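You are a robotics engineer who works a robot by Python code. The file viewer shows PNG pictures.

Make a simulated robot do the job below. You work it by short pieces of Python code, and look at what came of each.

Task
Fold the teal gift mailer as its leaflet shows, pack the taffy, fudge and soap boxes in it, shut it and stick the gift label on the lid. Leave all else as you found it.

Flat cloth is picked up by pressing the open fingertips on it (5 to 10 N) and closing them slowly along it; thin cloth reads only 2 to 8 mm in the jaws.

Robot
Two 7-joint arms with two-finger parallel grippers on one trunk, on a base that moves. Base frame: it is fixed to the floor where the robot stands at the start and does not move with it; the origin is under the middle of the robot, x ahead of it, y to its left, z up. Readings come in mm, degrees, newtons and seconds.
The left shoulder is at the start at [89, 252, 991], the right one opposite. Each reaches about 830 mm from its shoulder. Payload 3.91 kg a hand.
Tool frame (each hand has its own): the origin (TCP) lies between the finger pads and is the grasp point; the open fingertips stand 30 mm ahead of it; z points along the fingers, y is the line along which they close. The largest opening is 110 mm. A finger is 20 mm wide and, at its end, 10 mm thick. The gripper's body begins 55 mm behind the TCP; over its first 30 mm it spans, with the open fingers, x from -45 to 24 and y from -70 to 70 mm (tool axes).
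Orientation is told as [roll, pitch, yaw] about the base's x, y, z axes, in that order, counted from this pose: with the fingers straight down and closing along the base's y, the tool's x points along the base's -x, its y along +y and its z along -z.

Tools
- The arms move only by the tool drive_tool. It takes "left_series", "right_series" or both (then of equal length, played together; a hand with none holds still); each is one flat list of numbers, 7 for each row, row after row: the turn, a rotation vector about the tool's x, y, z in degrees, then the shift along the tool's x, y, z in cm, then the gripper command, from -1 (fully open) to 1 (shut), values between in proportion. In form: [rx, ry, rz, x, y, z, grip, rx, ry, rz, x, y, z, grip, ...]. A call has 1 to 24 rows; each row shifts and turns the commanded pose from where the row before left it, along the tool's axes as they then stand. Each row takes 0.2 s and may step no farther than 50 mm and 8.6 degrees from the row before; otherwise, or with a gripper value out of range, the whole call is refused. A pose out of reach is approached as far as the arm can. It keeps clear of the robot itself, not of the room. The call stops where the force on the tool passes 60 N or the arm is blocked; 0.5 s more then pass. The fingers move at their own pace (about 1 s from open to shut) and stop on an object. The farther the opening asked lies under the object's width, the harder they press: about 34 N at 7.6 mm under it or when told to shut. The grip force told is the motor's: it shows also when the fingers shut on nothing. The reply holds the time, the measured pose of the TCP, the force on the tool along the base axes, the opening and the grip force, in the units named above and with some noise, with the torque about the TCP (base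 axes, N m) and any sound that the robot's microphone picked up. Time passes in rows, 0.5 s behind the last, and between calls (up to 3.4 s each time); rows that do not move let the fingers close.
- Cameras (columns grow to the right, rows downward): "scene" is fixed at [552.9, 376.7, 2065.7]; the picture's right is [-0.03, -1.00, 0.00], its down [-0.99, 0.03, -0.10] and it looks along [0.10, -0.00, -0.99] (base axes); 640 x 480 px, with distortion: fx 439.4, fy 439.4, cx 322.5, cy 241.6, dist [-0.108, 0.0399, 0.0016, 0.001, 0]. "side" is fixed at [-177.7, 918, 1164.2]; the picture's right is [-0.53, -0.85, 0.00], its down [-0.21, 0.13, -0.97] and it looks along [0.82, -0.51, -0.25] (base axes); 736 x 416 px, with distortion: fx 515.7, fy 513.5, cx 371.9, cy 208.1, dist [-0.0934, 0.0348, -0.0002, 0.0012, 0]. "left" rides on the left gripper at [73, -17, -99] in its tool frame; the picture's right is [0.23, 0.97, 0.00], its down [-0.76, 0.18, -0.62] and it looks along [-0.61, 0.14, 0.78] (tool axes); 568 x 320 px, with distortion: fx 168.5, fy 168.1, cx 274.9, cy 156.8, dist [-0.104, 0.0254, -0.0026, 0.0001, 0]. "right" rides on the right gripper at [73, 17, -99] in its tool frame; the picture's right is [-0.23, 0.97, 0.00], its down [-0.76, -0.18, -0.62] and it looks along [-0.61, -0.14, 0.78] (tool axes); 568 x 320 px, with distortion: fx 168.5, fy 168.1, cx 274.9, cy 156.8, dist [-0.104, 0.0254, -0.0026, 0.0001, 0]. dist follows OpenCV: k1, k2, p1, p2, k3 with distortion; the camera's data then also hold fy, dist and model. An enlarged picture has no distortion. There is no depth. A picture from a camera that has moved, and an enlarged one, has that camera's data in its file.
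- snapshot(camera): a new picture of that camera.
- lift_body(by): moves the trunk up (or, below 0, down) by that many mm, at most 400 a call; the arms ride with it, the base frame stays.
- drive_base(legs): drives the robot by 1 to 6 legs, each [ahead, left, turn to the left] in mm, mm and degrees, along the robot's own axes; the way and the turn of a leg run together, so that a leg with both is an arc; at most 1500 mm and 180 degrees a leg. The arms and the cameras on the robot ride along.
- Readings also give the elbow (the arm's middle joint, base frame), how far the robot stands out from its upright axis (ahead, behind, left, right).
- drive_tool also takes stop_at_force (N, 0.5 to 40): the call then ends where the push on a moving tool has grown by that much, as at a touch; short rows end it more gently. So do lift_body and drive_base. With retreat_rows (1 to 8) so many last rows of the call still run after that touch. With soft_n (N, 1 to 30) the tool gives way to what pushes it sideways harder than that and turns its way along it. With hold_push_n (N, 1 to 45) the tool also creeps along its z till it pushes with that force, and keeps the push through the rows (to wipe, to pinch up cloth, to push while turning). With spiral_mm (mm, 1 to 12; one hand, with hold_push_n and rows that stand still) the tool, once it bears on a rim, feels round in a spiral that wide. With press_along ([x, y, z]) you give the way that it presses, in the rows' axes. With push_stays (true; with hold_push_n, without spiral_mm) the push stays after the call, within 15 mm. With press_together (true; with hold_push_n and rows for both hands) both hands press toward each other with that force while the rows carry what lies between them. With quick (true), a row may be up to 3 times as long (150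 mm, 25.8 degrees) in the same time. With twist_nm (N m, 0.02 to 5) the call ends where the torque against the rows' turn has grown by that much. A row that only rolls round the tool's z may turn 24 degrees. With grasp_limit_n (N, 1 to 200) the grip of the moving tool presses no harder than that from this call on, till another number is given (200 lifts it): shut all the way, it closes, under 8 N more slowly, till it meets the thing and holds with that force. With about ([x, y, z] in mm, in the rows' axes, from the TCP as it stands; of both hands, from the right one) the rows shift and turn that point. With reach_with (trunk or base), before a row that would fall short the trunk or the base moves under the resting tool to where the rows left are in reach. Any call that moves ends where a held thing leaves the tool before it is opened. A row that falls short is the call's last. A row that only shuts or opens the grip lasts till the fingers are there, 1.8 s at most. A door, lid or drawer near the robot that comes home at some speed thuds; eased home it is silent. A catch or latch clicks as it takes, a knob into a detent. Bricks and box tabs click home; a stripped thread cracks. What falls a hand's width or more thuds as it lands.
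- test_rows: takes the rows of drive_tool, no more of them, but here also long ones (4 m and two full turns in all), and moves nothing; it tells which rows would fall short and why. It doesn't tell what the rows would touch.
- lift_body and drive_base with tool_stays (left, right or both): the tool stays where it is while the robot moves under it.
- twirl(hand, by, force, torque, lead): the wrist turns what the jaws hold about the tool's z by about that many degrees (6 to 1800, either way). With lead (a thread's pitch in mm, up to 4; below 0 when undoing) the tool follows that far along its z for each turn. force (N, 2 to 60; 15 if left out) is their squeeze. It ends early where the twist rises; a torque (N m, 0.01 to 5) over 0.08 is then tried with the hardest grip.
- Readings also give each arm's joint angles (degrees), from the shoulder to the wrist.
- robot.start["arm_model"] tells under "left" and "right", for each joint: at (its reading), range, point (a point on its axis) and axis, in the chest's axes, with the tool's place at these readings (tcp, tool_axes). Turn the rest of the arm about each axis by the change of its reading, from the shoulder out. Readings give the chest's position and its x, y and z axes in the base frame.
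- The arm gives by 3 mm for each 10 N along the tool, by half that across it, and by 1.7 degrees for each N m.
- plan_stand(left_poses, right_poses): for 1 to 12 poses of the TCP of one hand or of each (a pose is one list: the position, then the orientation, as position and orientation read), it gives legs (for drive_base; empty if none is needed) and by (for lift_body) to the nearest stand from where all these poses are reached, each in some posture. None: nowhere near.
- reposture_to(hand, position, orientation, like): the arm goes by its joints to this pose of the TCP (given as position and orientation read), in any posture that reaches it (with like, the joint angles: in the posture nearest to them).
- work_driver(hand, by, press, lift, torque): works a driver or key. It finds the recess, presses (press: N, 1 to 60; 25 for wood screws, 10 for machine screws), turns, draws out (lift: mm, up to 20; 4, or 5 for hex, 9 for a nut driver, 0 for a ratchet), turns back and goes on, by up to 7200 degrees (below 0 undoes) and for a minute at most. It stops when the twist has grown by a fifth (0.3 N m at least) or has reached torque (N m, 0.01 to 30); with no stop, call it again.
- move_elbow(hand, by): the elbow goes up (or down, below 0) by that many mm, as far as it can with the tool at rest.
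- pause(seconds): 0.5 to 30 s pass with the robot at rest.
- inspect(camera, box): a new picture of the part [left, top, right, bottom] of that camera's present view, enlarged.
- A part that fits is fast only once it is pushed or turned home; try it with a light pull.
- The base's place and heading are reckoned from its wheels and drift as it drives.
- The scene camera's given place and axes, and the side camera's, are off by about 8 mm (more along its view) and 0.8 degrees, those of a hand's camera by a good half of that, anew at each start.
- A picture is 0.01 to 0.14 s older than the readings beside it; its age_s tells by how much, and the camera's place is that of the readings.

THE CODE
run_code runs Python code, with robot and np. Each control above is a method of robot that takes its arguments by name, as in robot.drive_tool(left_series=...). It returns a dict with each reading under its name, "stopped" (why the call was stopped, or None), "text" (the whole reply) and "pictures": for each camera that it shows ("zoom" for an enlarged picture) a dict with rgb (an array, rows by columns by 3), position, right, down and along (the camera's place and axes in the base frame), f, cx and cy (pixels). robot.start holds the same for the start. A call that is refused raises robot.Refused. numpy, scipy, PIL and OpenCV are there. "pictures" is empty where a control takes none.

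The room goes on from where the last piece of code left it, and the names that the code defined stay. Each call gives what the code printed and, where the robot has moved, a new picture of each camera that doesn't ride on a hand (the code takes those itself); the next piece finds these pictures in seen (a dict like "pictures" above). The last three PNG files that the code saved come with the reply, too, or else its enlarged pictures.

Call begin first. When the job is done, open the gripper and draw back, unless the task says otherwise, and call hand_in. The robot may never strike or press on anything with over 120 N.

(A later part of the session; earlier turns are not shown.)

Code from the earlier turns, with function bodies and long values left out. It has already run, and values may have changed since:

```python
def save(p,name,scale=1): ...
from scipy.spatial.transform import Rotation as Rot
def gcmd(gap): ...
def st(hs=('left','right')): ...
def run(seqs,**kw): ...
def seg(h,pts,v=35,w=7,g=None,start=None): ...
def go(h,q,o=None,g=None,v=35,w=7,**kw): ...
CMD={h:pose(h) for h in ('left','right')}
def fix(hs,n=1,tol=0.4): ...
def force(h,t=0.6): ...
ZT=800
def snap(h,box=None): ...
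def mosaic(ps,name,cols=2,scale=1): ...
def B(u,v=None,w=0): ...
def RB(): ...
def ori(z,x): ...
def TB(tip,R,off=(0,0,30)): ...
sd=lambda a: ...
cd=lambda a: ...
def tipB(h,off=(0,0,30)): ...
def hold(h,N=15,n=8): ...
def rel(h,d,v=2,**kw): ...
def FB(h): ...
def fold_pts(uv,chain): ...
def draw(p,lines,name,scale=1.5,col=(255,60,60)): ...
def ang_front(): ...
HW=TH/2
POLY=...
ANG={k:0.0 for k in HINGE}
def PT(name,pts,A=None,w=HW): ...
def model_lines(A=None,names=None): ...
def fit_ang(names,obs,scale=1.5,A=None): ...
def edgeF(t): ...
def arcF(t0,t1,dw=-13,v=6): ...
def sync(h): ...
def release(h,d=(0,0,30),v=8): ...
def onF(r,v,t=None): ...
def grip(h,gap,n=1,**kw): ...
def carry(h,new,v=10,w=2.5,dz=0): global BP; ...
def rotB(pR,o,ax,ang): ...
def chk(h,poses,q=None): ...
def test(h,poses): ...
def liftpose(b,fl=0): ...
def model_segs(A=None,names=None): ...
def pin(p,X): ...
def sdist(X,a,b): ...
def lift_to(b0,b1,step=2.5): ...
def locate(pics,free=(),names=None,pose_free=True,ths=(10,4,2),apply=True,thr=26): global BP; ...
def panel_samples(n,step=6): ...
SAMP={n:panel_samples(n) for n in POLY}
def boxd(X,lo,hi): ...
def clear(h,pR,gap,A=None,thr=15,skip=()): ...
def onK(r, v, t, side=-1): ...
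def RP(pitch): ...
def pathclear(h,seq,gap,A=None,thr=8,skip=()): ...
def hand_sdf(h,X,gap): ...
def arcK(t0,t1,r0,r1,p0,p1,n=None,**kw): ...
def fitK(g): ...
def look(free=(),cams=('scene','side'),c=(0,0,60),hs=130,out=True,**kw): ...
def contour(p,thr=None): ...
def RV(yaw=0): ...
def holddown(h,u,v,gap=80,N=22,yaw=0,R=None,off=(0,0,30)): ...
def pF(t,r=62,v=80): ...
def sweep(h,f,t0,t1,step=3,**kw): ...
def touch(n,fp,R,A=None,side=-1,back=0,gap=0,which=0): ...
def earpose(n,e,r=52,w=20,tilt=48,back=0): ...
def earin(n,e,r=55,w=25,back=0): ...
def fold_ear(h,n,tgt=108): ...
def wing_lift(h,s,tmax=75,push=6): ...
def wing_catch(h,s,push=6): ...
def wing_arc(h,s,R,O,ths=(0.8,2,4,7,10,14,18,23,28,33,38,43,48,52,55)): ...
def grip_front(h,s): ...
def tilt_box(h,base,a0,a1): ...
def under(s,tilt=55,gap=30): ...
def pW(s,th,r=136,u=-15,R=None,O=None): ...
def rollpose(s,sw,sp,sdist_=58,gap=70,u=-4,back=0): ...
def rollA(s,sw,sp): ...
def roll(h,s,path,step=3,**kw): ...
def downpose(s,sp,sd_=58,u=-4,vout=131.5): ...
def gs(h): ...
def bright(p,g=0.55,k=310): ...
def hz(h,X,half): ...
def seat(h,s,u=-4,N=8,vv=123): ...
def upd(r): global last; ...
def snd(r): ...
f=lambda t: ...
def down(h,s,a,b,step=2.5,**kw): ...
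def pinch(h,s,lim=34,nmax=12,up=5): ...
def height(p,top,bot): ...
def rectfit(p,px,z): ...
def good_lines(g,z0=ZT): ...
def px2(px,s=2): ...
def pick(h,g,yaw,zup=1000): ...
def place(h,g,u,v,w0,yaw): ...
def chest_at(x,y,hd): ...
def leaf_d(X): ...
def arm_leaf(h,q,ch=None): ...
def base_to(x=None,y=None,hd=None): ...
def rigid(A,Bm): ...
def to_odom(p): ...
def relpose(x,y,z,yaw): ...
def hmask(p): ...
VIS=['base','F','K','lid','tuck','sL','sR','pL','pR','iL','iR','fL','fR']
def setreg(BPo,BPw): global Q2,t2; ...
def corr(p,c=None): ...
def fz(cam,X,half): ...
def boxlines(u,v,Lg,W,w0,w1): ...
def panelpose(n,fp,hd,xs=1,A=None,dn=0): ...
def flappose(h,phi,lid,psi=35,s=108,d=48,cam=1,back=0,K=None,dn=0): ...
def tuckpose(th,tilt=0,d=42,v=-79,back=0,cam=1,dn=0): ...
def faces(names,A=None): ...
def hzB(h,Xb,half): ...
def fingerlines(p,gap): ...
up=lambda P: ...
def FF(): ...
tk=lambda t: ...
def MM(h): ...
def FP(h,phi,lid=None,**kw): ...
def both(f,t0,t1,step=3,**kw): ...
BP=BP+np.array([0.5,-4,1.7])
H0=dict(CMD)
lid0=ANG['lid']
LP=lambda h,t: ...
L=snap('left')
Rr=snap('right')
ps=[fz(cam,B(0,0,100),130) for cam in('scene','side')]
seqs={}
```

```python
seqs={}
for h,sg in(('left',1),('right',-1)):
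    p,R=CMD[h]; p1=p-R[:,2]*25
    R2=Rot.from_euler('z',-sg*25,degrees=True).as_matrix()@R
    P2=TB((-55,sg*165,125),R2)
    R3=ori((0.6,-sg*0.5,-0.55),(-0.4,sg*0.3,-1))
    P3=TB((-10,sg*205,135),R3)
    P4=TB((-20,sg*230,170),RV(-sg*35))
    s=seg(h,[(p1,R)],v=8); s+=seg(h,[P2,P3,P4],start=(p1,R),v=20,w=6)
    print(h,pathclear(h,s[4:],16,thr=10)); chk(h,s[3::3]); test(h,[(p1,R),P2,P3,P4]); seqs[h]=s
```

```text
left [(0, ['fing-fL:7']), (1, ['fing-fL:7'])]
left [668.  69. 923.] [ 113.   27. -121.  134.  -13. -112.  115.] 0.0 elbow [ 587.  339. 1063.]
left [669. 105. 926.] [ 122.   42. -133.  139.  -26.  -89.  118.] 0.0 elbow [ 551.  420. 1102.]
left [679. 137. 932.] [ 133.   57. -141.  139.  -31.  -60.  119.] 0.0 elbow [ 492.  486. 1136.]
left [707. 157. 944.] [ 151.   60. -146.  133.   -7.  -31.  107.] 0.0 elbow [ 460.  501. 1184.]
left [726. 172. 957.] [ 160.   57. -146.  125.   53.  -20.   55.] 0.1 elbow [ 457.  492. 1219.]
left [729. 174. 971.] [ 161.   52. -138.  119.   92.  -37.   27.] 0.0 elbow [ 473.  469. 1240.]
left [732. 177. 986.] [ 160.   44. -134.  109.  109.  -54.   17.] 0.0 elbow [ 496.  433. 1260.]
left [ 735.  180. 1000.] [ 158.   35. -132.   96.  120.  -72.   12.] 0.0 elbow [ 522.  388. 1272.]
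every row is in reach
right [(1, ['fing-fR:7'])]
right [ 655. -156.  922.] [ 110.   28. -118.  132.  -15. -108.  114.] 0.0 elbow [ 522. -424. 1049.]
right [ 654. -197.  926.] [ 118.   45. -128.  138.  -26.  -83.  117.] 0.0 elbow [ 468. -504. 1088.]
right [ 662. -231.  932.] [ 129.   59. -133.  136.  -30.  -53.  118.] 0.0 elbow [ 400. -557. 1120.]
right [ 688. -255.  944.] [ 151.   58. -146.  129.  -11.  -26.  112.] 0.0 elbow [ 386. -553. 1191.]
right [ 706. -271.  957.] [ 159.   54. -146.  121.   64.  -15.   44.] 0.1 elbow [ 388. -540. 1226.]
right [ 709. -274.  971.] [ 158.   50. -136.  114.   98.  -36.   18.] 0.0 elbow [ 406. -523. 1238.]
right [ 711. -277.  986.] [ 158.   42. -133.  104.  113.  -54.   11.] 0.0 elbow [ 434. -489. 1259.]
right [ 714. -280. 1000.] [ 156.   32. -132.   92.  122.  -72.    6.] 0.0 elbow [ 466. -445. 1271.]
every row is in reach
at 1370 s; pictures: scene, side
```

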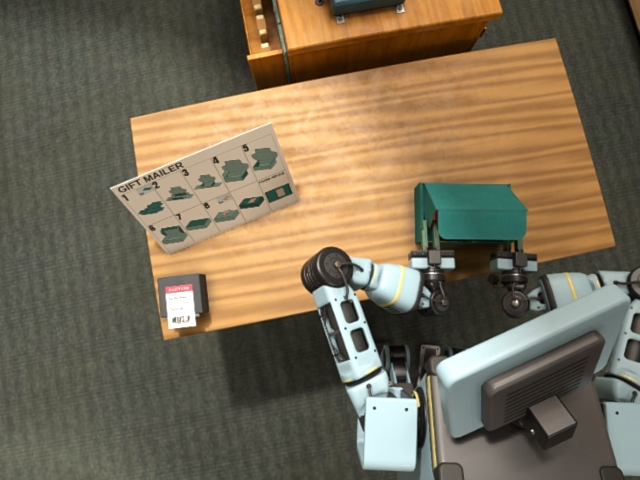

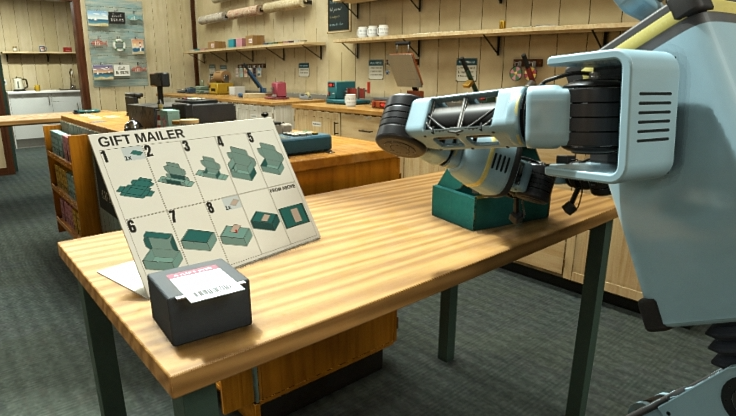

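```python
seqs={}; ok=True
for h,sg in(('left',1),('right',-1)):
    p,R=CMD[h]; p1=p-R[:,2]*25
    R2=Rot.from_euler('z',-sg*12,degrees=True).as_matrix()@R
    P2=TB((-55,sg*150,122),R2)
    R3=ori((0.9,-sg*0.22,-0.38),(-0.4,0,-1))
    P3=TB((-15,sg*185,122),R3)
    R4=ori((0.5,-sg*0.1,-0.85),(-1,sg*0.2,-0.4))
    P4=TB((10,sg*215,140),R4)
    P5=TB((-20,sg*235,170),RV(-sg*35))
    s=seg(h,[(p1,R)],v=8); s+=seg(h,[P2,P3,P4,P5],start=(p1,R),v=20,w=6)
    print(h,pathclear(h,s[4:],16,thr=10)); chk(h,s[3::3]); test(h,[(p1,R),P2,P3,P4,P5]); seqs[h]=s
```

```text
left [(0, ['fing-fL:7'])]
left [668.  69. 923.] [ 113.   27. -121.  134.  -13. -112.  115.] 0.0 elbow [ 587.  339. 1063.]
left [682. 120. 928.] [ 123.   46. -129.  140.  -17.  -84.  116.] 0.0 elbow [ 538.  439. 1108.]
left [716. 146. 938.] [ 136.   53. -128.  136.    9.  -62.  109.] 0.0 elbow [ 507.  469. 1155.]
left [733. 156. 952.] [ 147.   51. -129.  129.   42.  -53.   91.] 0.0 elbow [ 501.  461. 1201.]
left [749. 167. 966.] [ 150.   48. -125.  118.   74.  -55.   66.] 0.0 elbow [ 507.  446. 1220.]
left [743. 175. 980.] [ 150.   46. -120.  109.   95.  -64.   40.] 0.0 elbow [ 512.  440. 1223.]
left [737. 182. 995.] [ 148.   43. -117.  100.  108.  -77.   21.] 0.0 elbow [ 525.  421. 1226.]
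every row is in reach
right [(1, ['fing-fR:8'])]
right [ 655. -156.  922.] [ 110.   28. -118.  132.  -15. -108.  114.] 0.0 elbow [ 522. -424. 1049.]
right [ 653. -202.  925.] [ 117.   44. -127.  138.  -25.  -87.  117.] 0.0 elbow [ 471. -501. 1084.]
right [ 694. -240.  933.] [ 132.   53. -127.  134.   -1.  -60.  111.] 0.0 elbow [ 429. -537. 1140.]
right [ 709. -252.  947.] [ 146.   50. -131.  129.   31.  -49.   96.] 0.0 elbow [ 428. -525. 1197.]
right [ 724. -265.  961.] [ 152.   46. -130.  118.   67.  -47.   70.] 0.0 elbow [ 434. -507. 1228.]
right [ 725. -273.  976.] [ 151.   44. -124.  108.   92.  -57.   41.] 0.0 elbow [ 442. -498. 1230.]
right [ 718. -280.  990.] [ 149.   41. -120.   99.  107.  -70.   21.] 0.0 elbow [ 457. -484. 1232.]
every row is in reach
at 1370 s; pictures: scene, side
```

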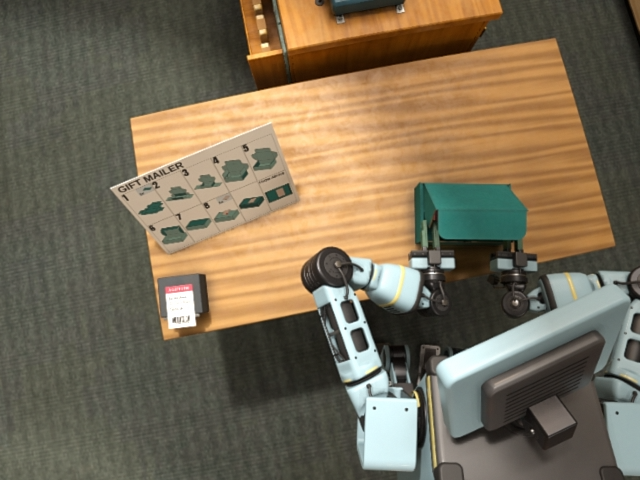

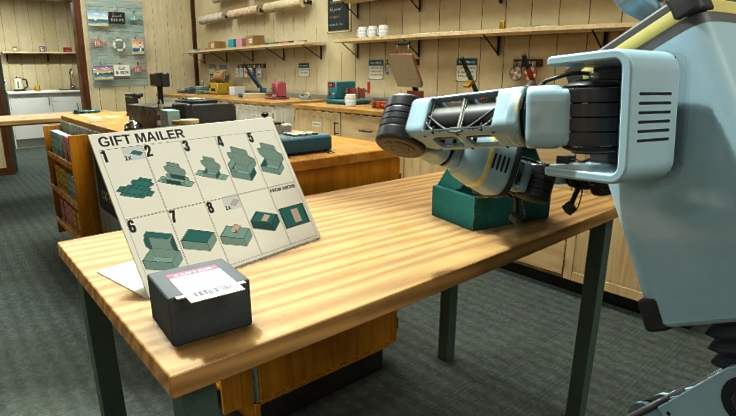

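```python
r=run(seqs); st()
ps=[fz(cam,B(0,0,100),130) for cam in('scene','side')]
x=locate(ps,free=('K','lid','tuck'),names=VIS); print(BP,ANG['K'],ANG['lid'],ANG['tuck'])
draw(bright(ps[0]),model_lines(names=VIS),'a.png',1.5); draw(bright(ps[1]),model_lines(names=VIS),'b.png',1.5)
L=hzB('left',(0,60,90),150); Rr=hzB('right',(0,-60,90),150)
x=locate([L,Rr],names=VIS,apply=False)
mosaic([draw(bright(L),model_lines(names=VIS),None,1.6),draw(bright(Rr),model_lines(names=VIS),None,1.6)],'c.png',1)
```

```text
left p [ 732.6  182.7 1002.3] o [ -0.4   0.3 -37.7] F [ 0.1 -0.7 -0.5] gap 16.2 gf 0.1 J [ 148   41 -116   97  111  -82   16]
right p [ 712.1 -285.4 1003.1] o [ 0.5  0.3 32.1] F [ 0.6 -0.3  0.3] gap 16.1 gf 0.1 J [ 147   38 -117   91  112  -82   10]
locate d [3.32, -0.73, 0.04, 2.72, -3.05, 3.34] n [190, 457] med [0.58, 0.48]
[747.5 -51.7  -2.6] 91.01945969486356 36.44693277598741 62.842539551309606
locate d [0.04, 2.84, 0.75] n [179, 262] med [0.83, 0.57]
at 1375 s; pictures: scene, side, a.png, b.png, c.png
```

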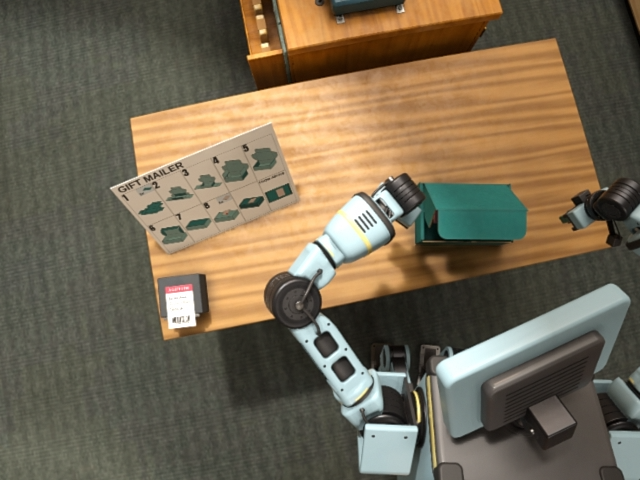

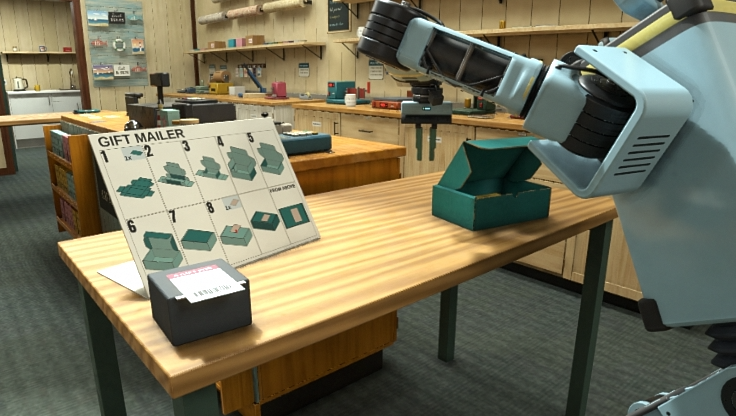

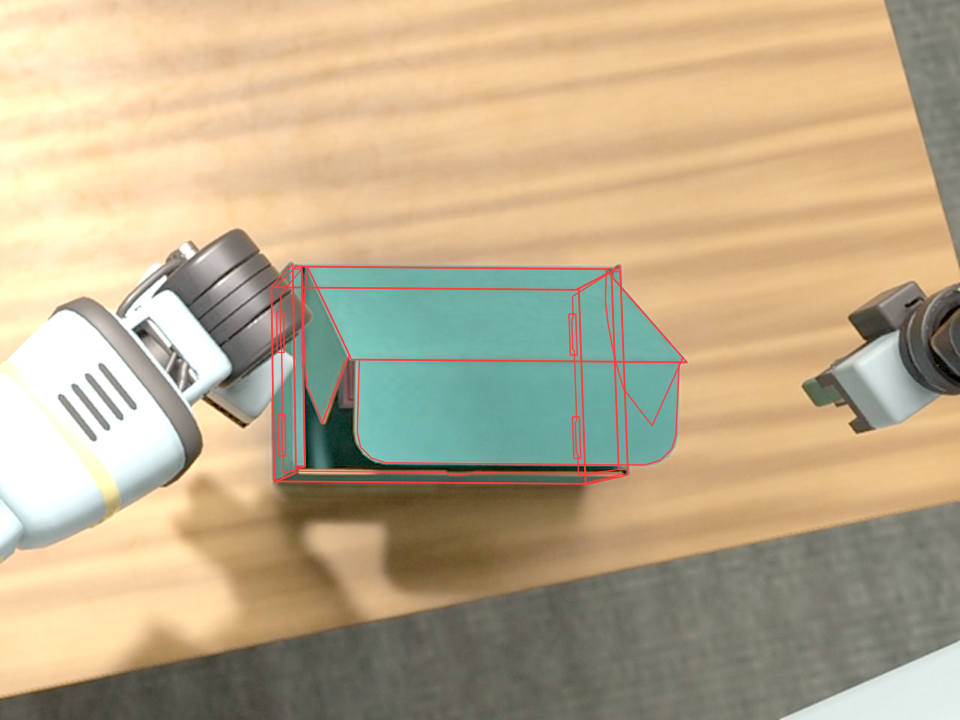

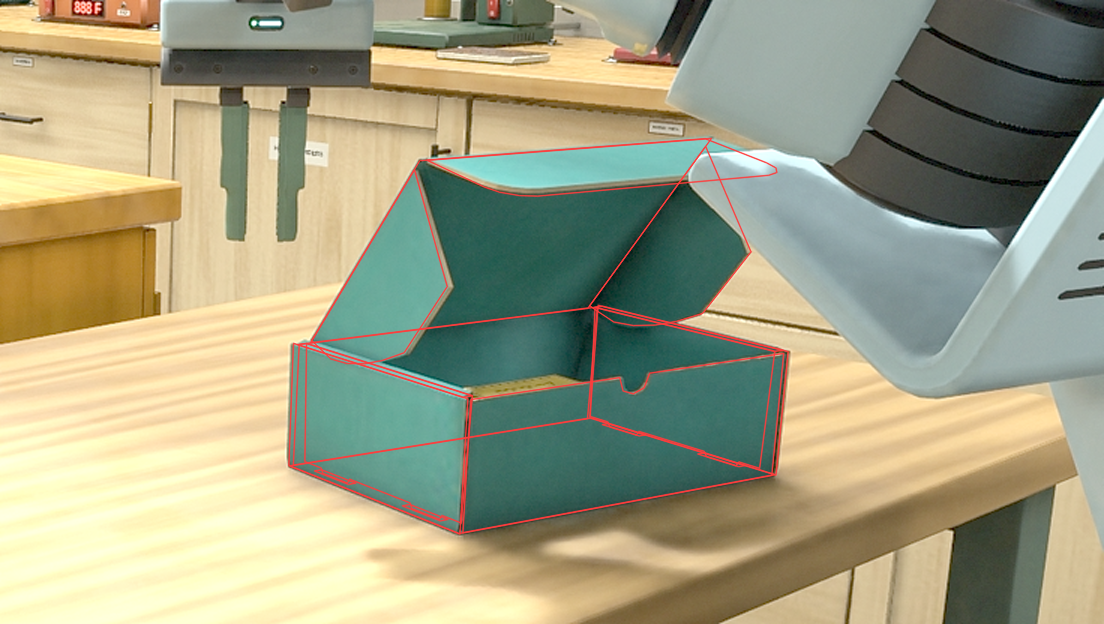

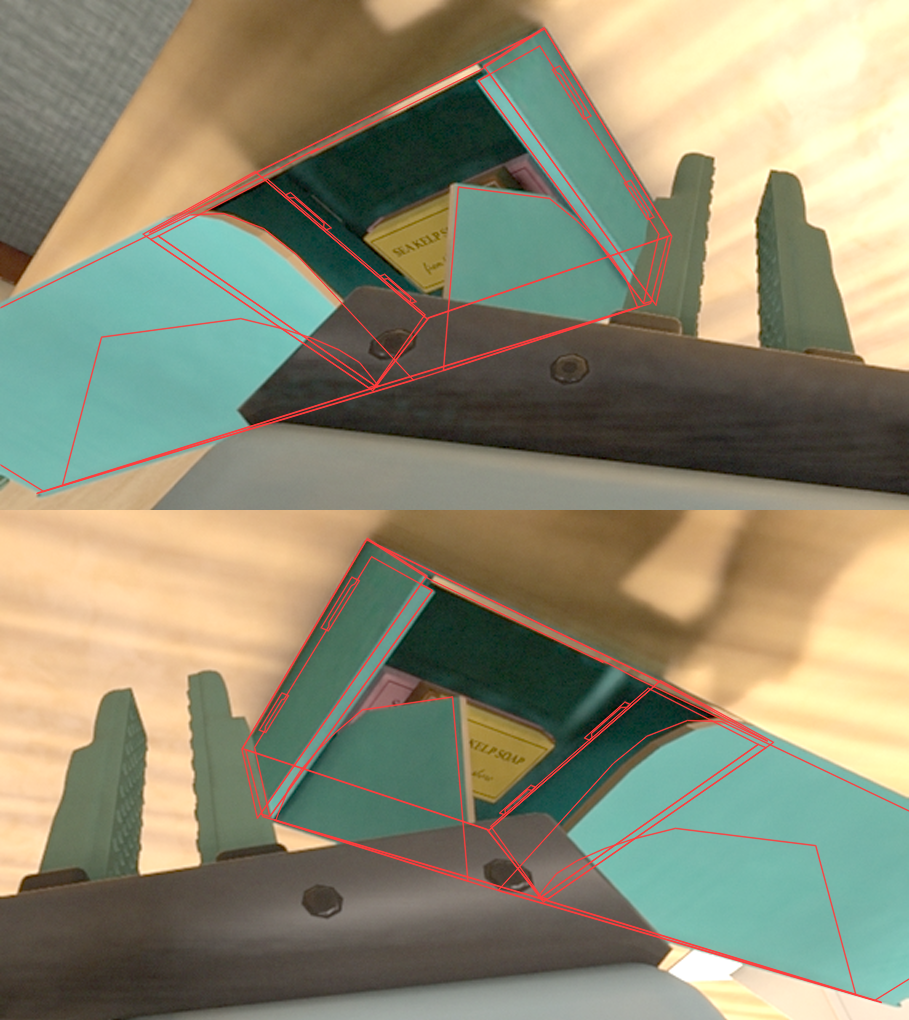

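```python
BP=BP+np.array([0,1.5,0.4])
L=hzB('left',(-20,-121,3),32); Rr=hzB('right',(-20,121,3),32)
save(bright(L,0.4,400),'a.png',1.7); save(bright(Rr,0.4,400),'b.png',1.7)
mosaic([draw(bright(L,0.4,400),model_lines(names=['base','iL','iR']),None,1),draw(bright(Rr,0.4,400),model_lines(names=['base','iL','iR']),None,1)],'c.png',2)
```

```text
at 1375 s; pictures: a.png, b.png, c.png
```

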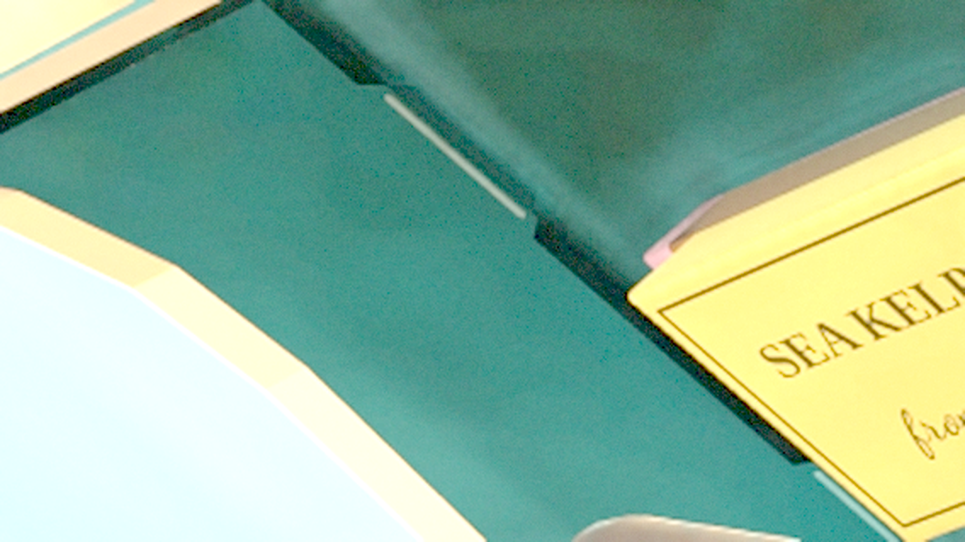

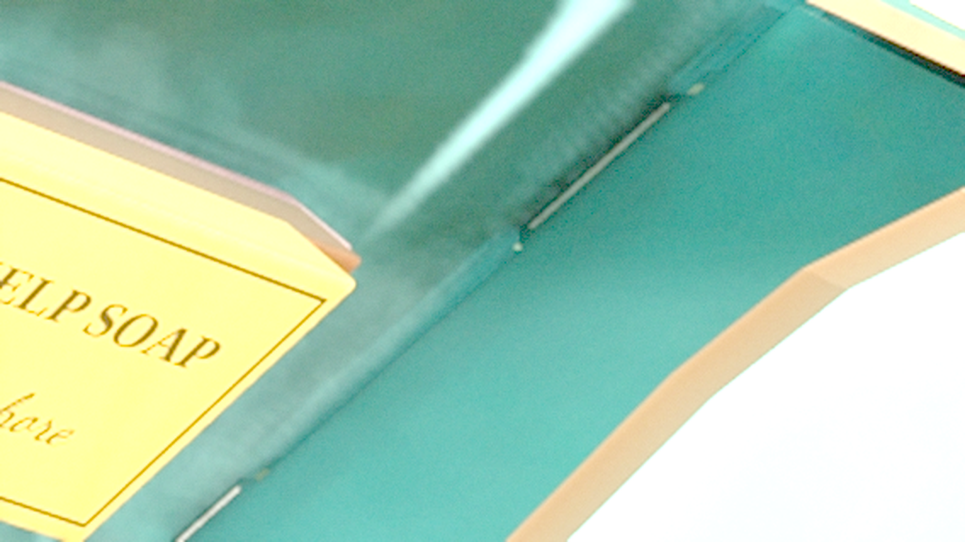

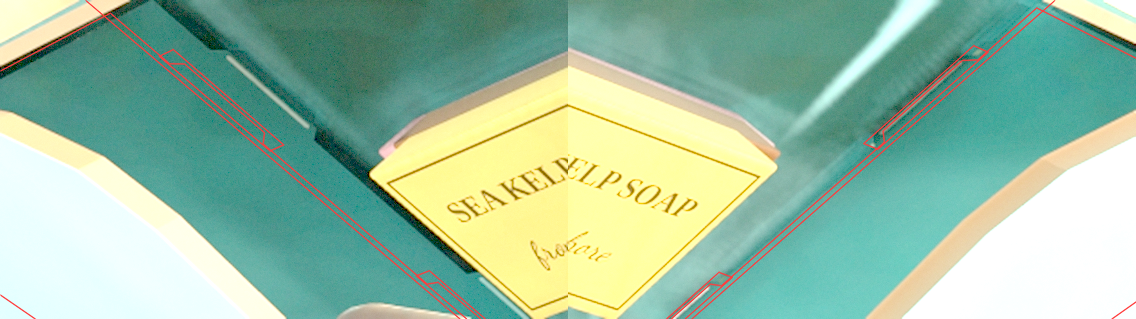

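```python
def minclear(h,P,gap,A=None,skip=()):
    p,R=P[:2]; best=[]
    for n in POLY:
        X=PT(n,SAMP[n],A)@RB().T+[BP[0],BP[1],ZT]
        for k,d in hand_sdf(h,(X-p)@R,gap).items():
            if (k,n) not in skip: best.append((round(float(d.min()-HW),1),k+'-'+n))
    return sorted(best)[:3]
def strad(u,v,w,el,back=0):
    z=np.array([cd(el),0,-sd(el)]); return TB(np.array([u,v,w])-z*back,ori(z,(-sd(el),0,-cd(el))))
sk=[('fing',n) for n in('sR','pR','iR','eFR','eKR','fR')]
res=[]
for el in(35,40,45,50,55):
    for u in(-35,-25,-15,-5,5):
        for w in(25,32,40,48):
            m=minclear('right',strad(u,-120,w,el),30,skip=sk); res.append((m[0][0],el,u,w,m))
for w in(25,32,40,48):
    for r_ in sorted([x for x in res if x[3]==w],reverse=True)[:2]: print(r_)
print(len(SAMP['F']),len(SAMP['fR']))
```

```text
(-2.9, 55, -25, 25, [(-2.9, 'body-fR'), (-0.2, 'body-sR'), (0.4, 'body-pR')])
(-4.2, 50, -15, 25, [(-4.2, 'body-pR'), (-3.5, 'body-sR'), (-2.9, 'body-iR')])
(0.2, 50, -25, 32, [(0.2, 'fing-F'), (1.8, 'body-fR'), (2.4, 'body-sR')])
(-1.7, 55, -35, 32, [(-1.7, 'fing-F'), (1.3, 'body-fR'), (9.5, 'body-sR')])
(2.7, 55, -35, 40, [(2.7, 'body-fR'), (2.9, 'fing-F'), (12.3, 'drum-tuck')])
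(0.9, 50, -25, 40, [(0.9, 'body-fR'), (5.3, 'fing-F'), (9.6, 'body-sR')])
(7.1, 55, -35, 48, [(7.1, 'body-fR'), (7.5, 'fing-F'), (8.0, 'drum-tuck')])
(6.0, 40, -15, 48, [(6.0, 'body-sR'), (6.0, 'fing-F'), (7.1, 'body-F')])
800 346
at 1375 s; pictures: none, as the robot has not moved
```

```python
from scipy.optimize import minimize
for lid in(ANG['lid'],29):
  for w in(30,36,42,48):
    f=lambda x:-minclear('right',strad(x[0],-120,w,x[1]),30,{'lid':lid},skip=sk)[0][0]
    best=min(((f((u,el)),u,el) for u in range(-40,-14,3) for el in range(44,66,2)))
    print(round(lid),w,best,minclear('right',strad(best[1],-120,w,best[2]),30,{'lid':lid},skip=sk))
```

```text
36 30 (0.3, -25, 52) [(-0.3, 'body-fR'), (1.4, 'body-sR'), (1.5, 'fing-F')]
36 36 (-0.9, -19, 46) [(0.9, 'body-sR'), (1.7, 'body-fR'), (2.0, 'body-F')]
36 42 (-4.3, -28, 50) [(4.3, 'fing-F'), (4.5, 'body-fR'), (12.5, 'body-sR')]
36 48 (-7.8, -28, 50) [(7.8, 'body-fR'), (8.2, 'fing-F'), (14.9, 'drum-tuck')]
29 30 (-6.6, -28, 58) [(6.6, 'fing-F'), (6.8, 'body-fR'), (7.1, 'body-sR')]
29 36 (-7.6, -25, 54) [(7.6, 'fing-F'), (8.1, 'body-fR'), (9.3, 'body-sR')]
29 42 (-8.9, -22, 50) [(8.9, 'fing-F'), (9.6, 'body-fR'), (11.2, 'body-sR')]
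29 48 (-10.5, -19, 46) [(10.5, 'fing-F'), (11.3, 'body-fR'), (12.9, 'body-sR')]
at 1375 s; pictures: none, as the robot has not moved
```

```python
el,us,ws=50,-28,43.5
P0=strad(us,-118,ws,el,back=95); P1=strad(us,-118,ws,el)
s=seg('right',[TB((-95,-200,135),ori((cd(65),0.1,-sd(65)),(-1,-0.1,0))),P0],v=20,g=gcmd(38)); print(pathclear('right',s,38,thr=12)); chk('right',s[::3]+[P1]); 
print([minclear('right',strad(us,-118,ws,el,back=b),38)[:2] for b in(95,70,50,30,15,0)])
run({'right':s}); fix('right'); st(['right'])
Rr=snap('right'); draw(bright(Rr),model_lines(names=VIS),'a.png',2)
Z=hzB('right',(-60,-110,80),110); x=locate([Z],names=VIS,apply=False); draw(bright(Z),model_lines(names=VIS),'b.png',2)
```

```text
[]
right [ 700. -279.  994.] [ 148.   41. -117.   99.  108.  -76.   19.] 0.0 elbow [ 457. -486. 1227.]
right [ 659. -261.  975.] [ 149.   49. -118.  119.   92.  -65.   50.] 0.0 elbow [ 425. -519. 1217.]
right [ 633. -232.  957.] [ 145.   50. -116.  133.   70.  -65.   82.] 0.0 elbow [ 430. -521. 1202.]
right [ 634. -181.  944.] [ 140.   38. -115.  135.   55.  -74.  102.] 0.0 elbow [ 484. -470. 1197.]
right [ 696. -166.  866.] [ 129.   30. -119.  121.   41.  -69.  105.] 0.0 elbow [ 520. -435. 1146.]
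[[(32.1, 'fing-sR'), (32.3, 'fing-F')], [(9.5, 'fing-F'), (11.7, 'fing-sR')], [(6.2, 'body-tuck'), (6.3, 'fing-F')], [(5.3, 'fing-F'), (6.2, 'body-tuck')], [(5.3, 'fing-F'), (7.1, 'fing-pR')], [(5.3, 'body-fR'), (5.3, 'fing-F')]]
right p [ 634.4 -164.4  938.3] o [ -0.3 -39.9  -2.2] F [-0.3  1.1  0.5] gap 38.2 gf 0.0 J [ 141   31 -118  135   51  -75  110]
locate d [-2.68, 0.47, 0.09] n [210] med [0.19]
at 1379 s; pictures: scene, side, a.png, b.png
```

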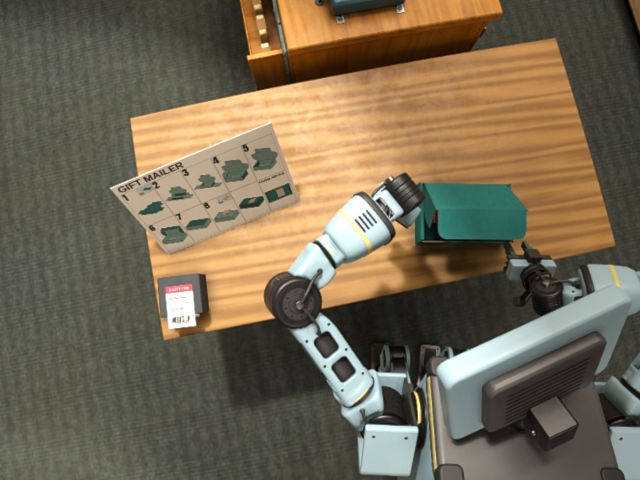

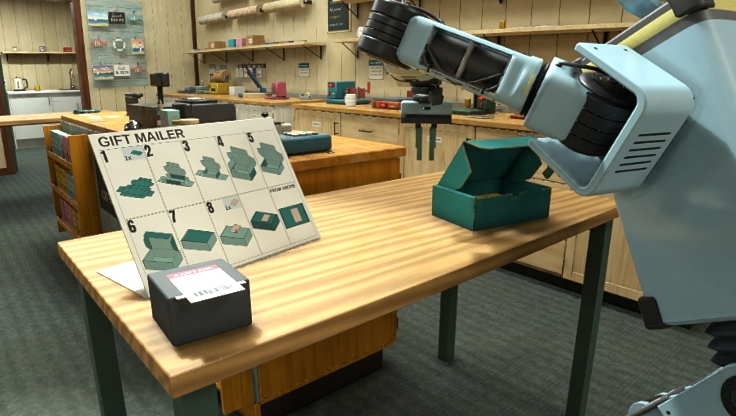

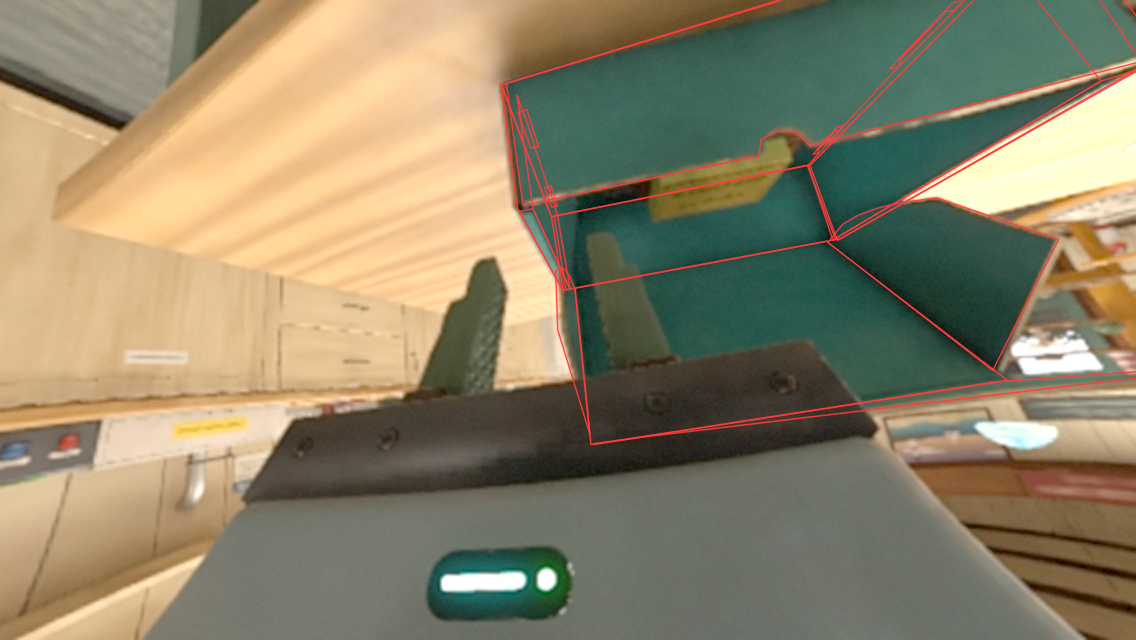

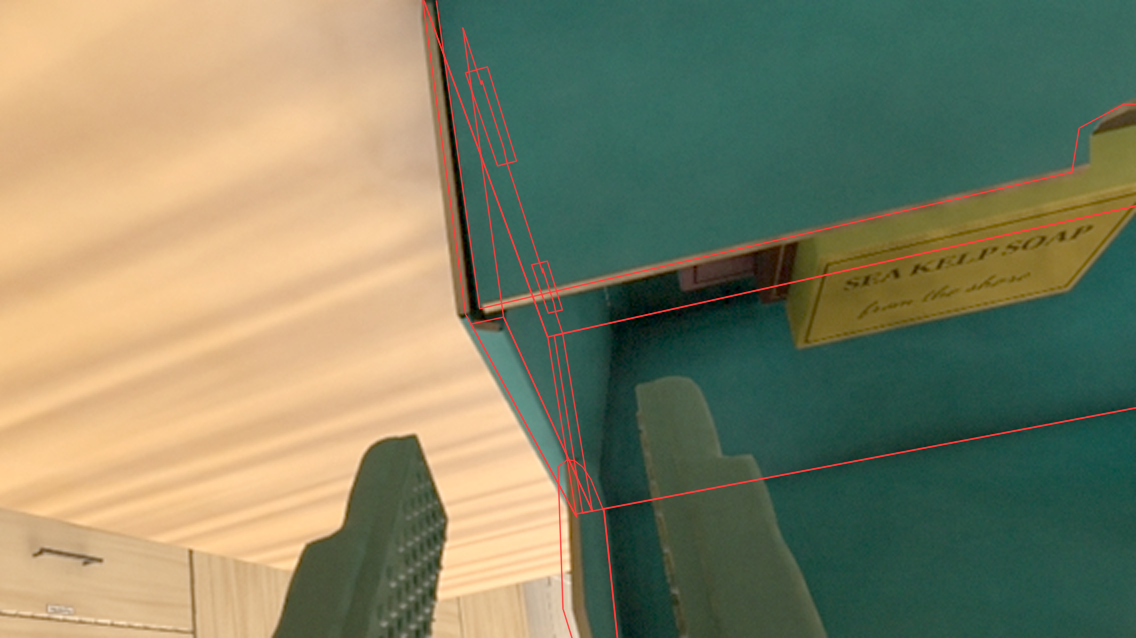

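```python
def edgepose(h,dw=0,u=-55,el=23,vv=121,w=84):
    sg=1 if h=='left' else -1
    R=ori((0,-sg*cd(el),-sd(el)),(0,0,-1))
    return TB((u,sg*vv,w+dw),R,(10,0,22))
s=seg('right',[TB((-95,-200,135),ori((cd(65),0.1,-sd(65)),(-1,-0.1,0))),TB((-70,-200,130),ori((0,cd(65),-sd(65)),(0,-1,0))),edgepose('right',15,vv=150),edgepose('right',10)],v=20,g=1.)
print(pathclear('right',s,10,thr=8)); chk('right',s[::4]+[s[-1]]); print(minclear('right',edgepose('right',0),0),minclear('right',edgepose('right',-4),0,skip=sk[:3]))
```

```text
[(24, ['fing-fR:5']), (25, ['fing-fR:3'])]
right [ 634. -181.  944.] [ 143.   36. -118.  135.   55.  -71.  104.] 0.0 elbow [ 482. -464. 1213.]
right [ 632. -249.  962.] [ 146.   53. -117.  131.   76.  -64.   74.] 0.0 elbow [ 414. -532. 1202.]
right [ 644. -252.  961.] [ 144.   57. -116.  126.   85.  -56.   36.] 0.0 elbow [ 399. -547. 1186.]
right [ 655. -256.  959.] [ 139.   58. -111.  117.  101.  -56.   -4.] 0.0 elbow [ 402. -549. 1170.]
right [ 667. -259.  958.] [ 133.   55. -106.  107.  113.  -64.  -40.] 0.0 elbow [ 421. -539. 1158.]
right [ 678. -237.  937.] [119.  57. -97. 101. 129. -56. -64.] 0.0 elbow [ 418. -544. 1108.]
right [ 687. -200.  914.] [101.  54. -86.  95. 147. -50. -83.] 0.0 elbow [ 422. -534. 1046.]
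right [ 687. -185.  912.] [101.  52. -87.  95. 146. -48. -82.] 0.0 elbow [ 429. -529. 1044.]
[(1.7, 'fing-iR'), (1.7, 'fing-pR'), (4.5, 'fing-sR')] [(3.2, 'fing-eFR'), (12.7, 'fing-fR'), (15.2, 'fing-F')]
at 1379 s; pictures: none, as the robot has not moved
```

```python
EP=lambda h,dw=0,**k:edgepose(h,dw,u=-62,**k)
s=seg('right',[TB((-95,-200,135),ori((cd(65),0.1,-sd(65)),(-1,-0.1,0))),TB((-70,-200,130),ori((0,cd(65),-sd(65)),(0,-1,0))),EP('right',12,vv=150),EP('right',7)],v=20,g=1.)
print(pathclear('right',s,2,thr=7))
run({'right':s}); fix('right'); F0=force('right'); print(F0)
go('right',*EP('right',-5),v=1.5,stop_at_force=3); print(np.round(tipB('right',(10,0,22)),1),force('right'))
L=hzB('left',(-45,-121,40),55); save(bright(L,0.45,360),'a.png',1.8)
Rr=hzB('right',(-62,-125,82),70); save(bright(Rr),'b.png',1.6)
```

```text
[]
[ 0.5 -0.6 -0.7]
NOTE {'stopped in row 8 (right hand)': "the force on the tool changed by as much as was asked; the commanded pose now lies on the row's line, as far along as the tool got"}
STOPPED: stopped in row 8 (right hand): the force on the tool changed by as much as was asked; the commanded pose now lies on the row's line, as far along as the tool got
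[ -60.5 -122.7   83.9] [ 0.7 -0.1  0.2]
at 1389 s; pictures: scene, side, a.png, b.png
```

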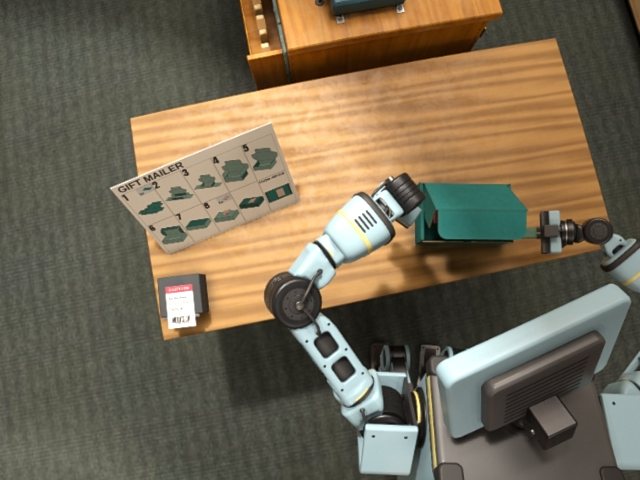

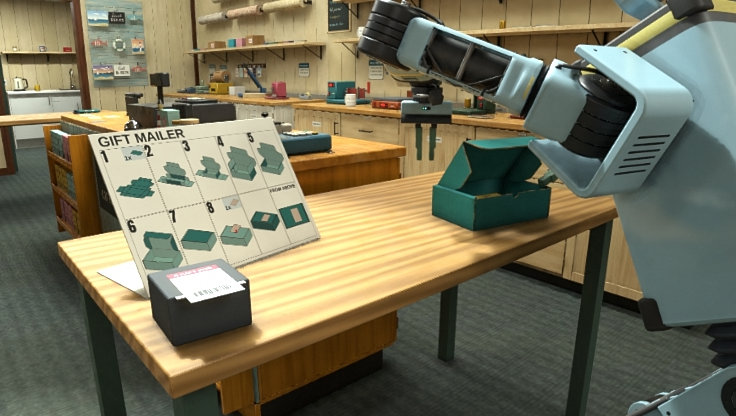

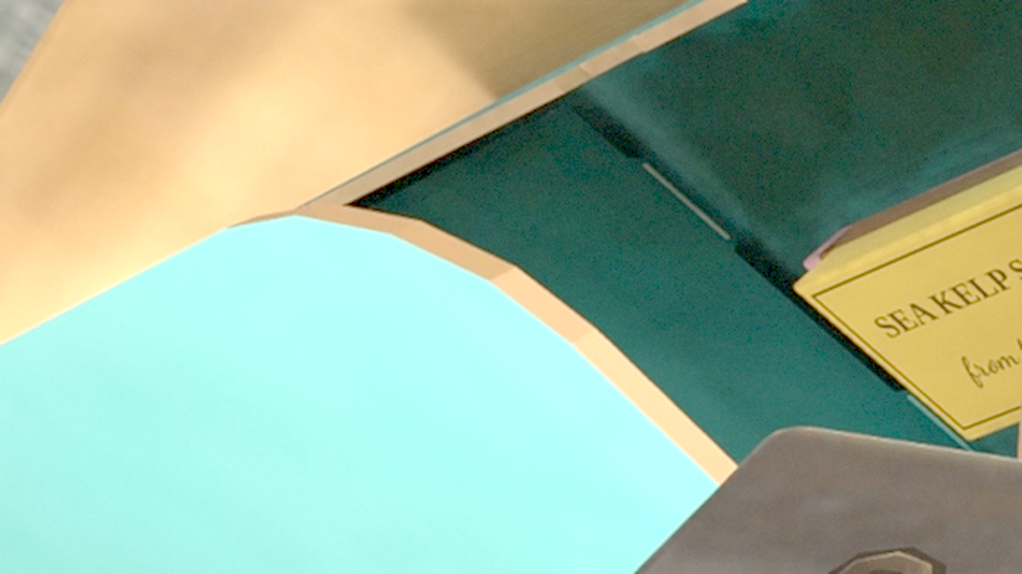

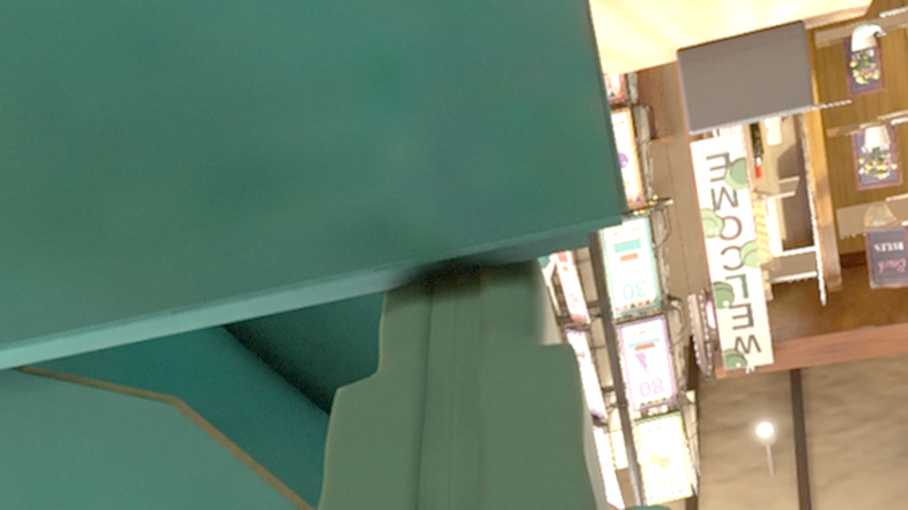

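```python
ims=[]
for N in(12,22,32):
    r=hold('right',N,8); print(N,np.round(tipB('right',(10,0,22)),1),FB('right'),r['stopped'])
    ims.append(bright(hzB('left',(-35,-115,10),32),0.4,400)); ims.append(bright(hzB('right',(-62,-125,82),45)))
mosaic(ims,'a.png',2)
```

```text
12 [ -60.5 -122.2   81.6] [-1.   1.4 11.6] None
22 [ -60.6 -122.3   81.4] [-1.7  0.4 20.8] None
32 [ -60.9 -120.    81.8] [-3.6  0.8 31.4] None
at 1394 s; pictures: scene, side, a.png
```

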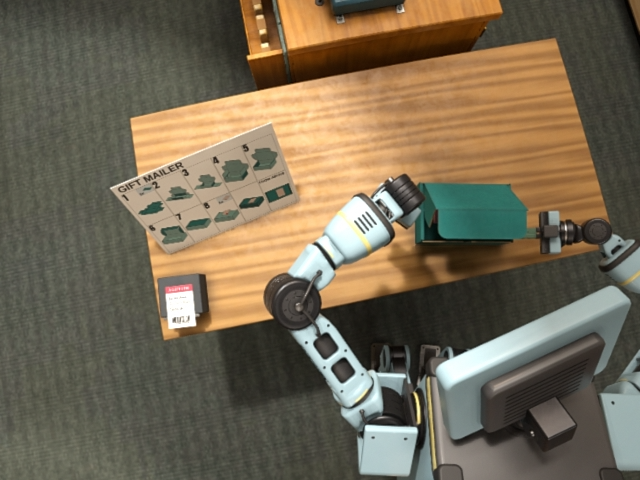

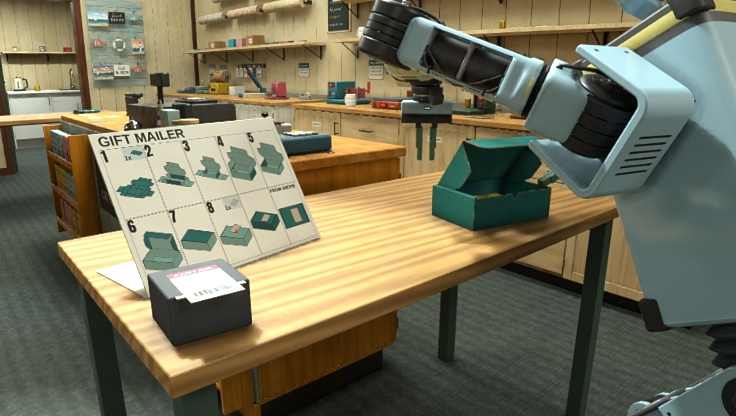

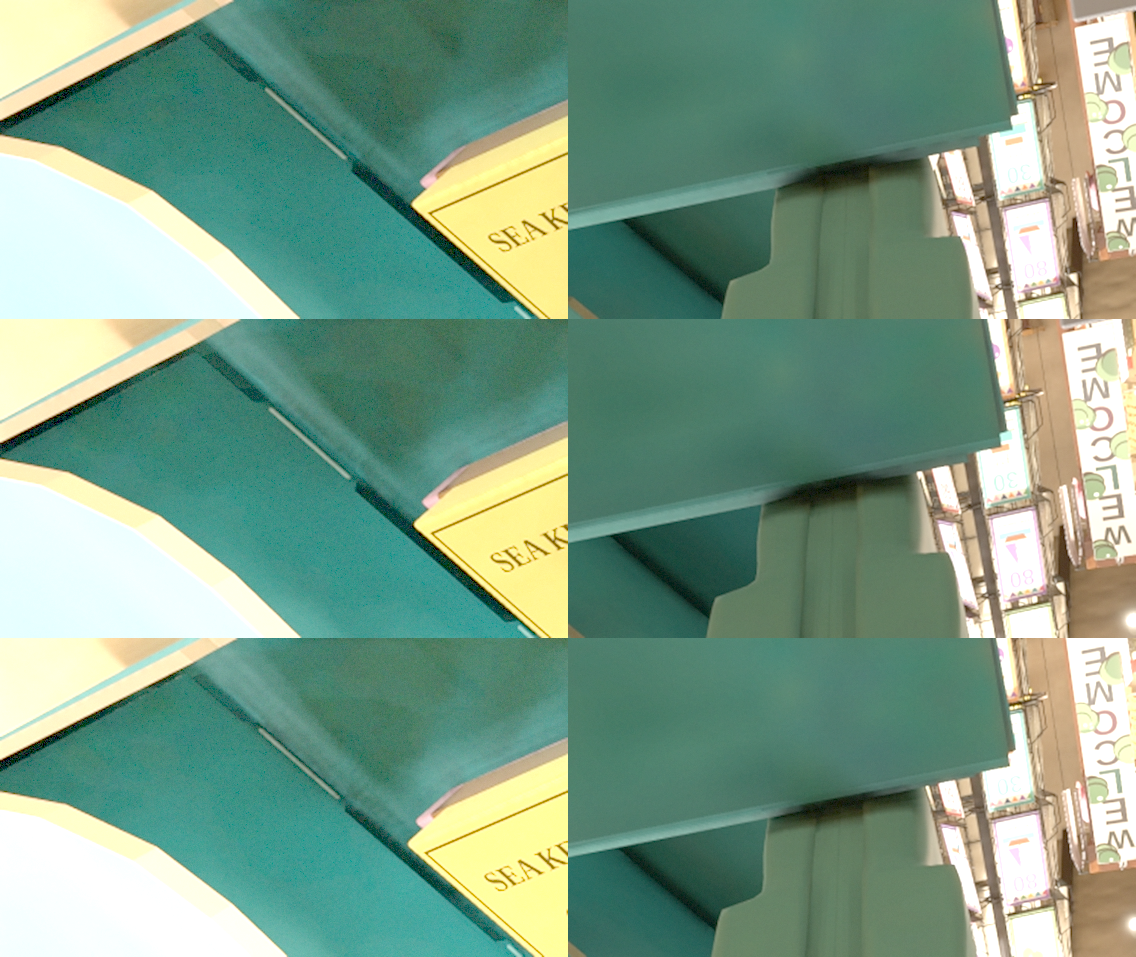

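```python
ims=[]
def pair():
    ims.append(bright(hzB('left',(-35,-115,10),32),0.4,400)); ims.append(bright(hzB('right',(-62,-125,82),45)))
upd(robot.pause(seconds=5)); print(np.round(tipB('right',(10,0,22)),1),FB('right')); pair()
r=hold('right',42,8); print(np.round(tipB('right',(10,0,22)),1),FB('right'),r['stopped']); pair()
upd(robot.pause(seconds=6)); print(np.round(tipB('right',(10,0,22)),1),FB('right')); pair()
mosaic(ims,'a.png',2); st(['right'])
```

```text
[ -60.8 -120.    81.7] [-2.9  1.3 31.6]
[ -60.9 -120.    81.6] [-1.3  0.6 41.5] None
[ -60.8 -120.    81.4] [-1.9  2.4 41.2]
right p [ 681.3 -184.8  898.6] o [ -2.8 -69.1  90.5] F [-1.8  2.5 41.2] gap 0.2 gf 6.1 J [ 96  52 -83  95 146 -48 -85]
at 1407 s; pictures: scene, side, a.png
```

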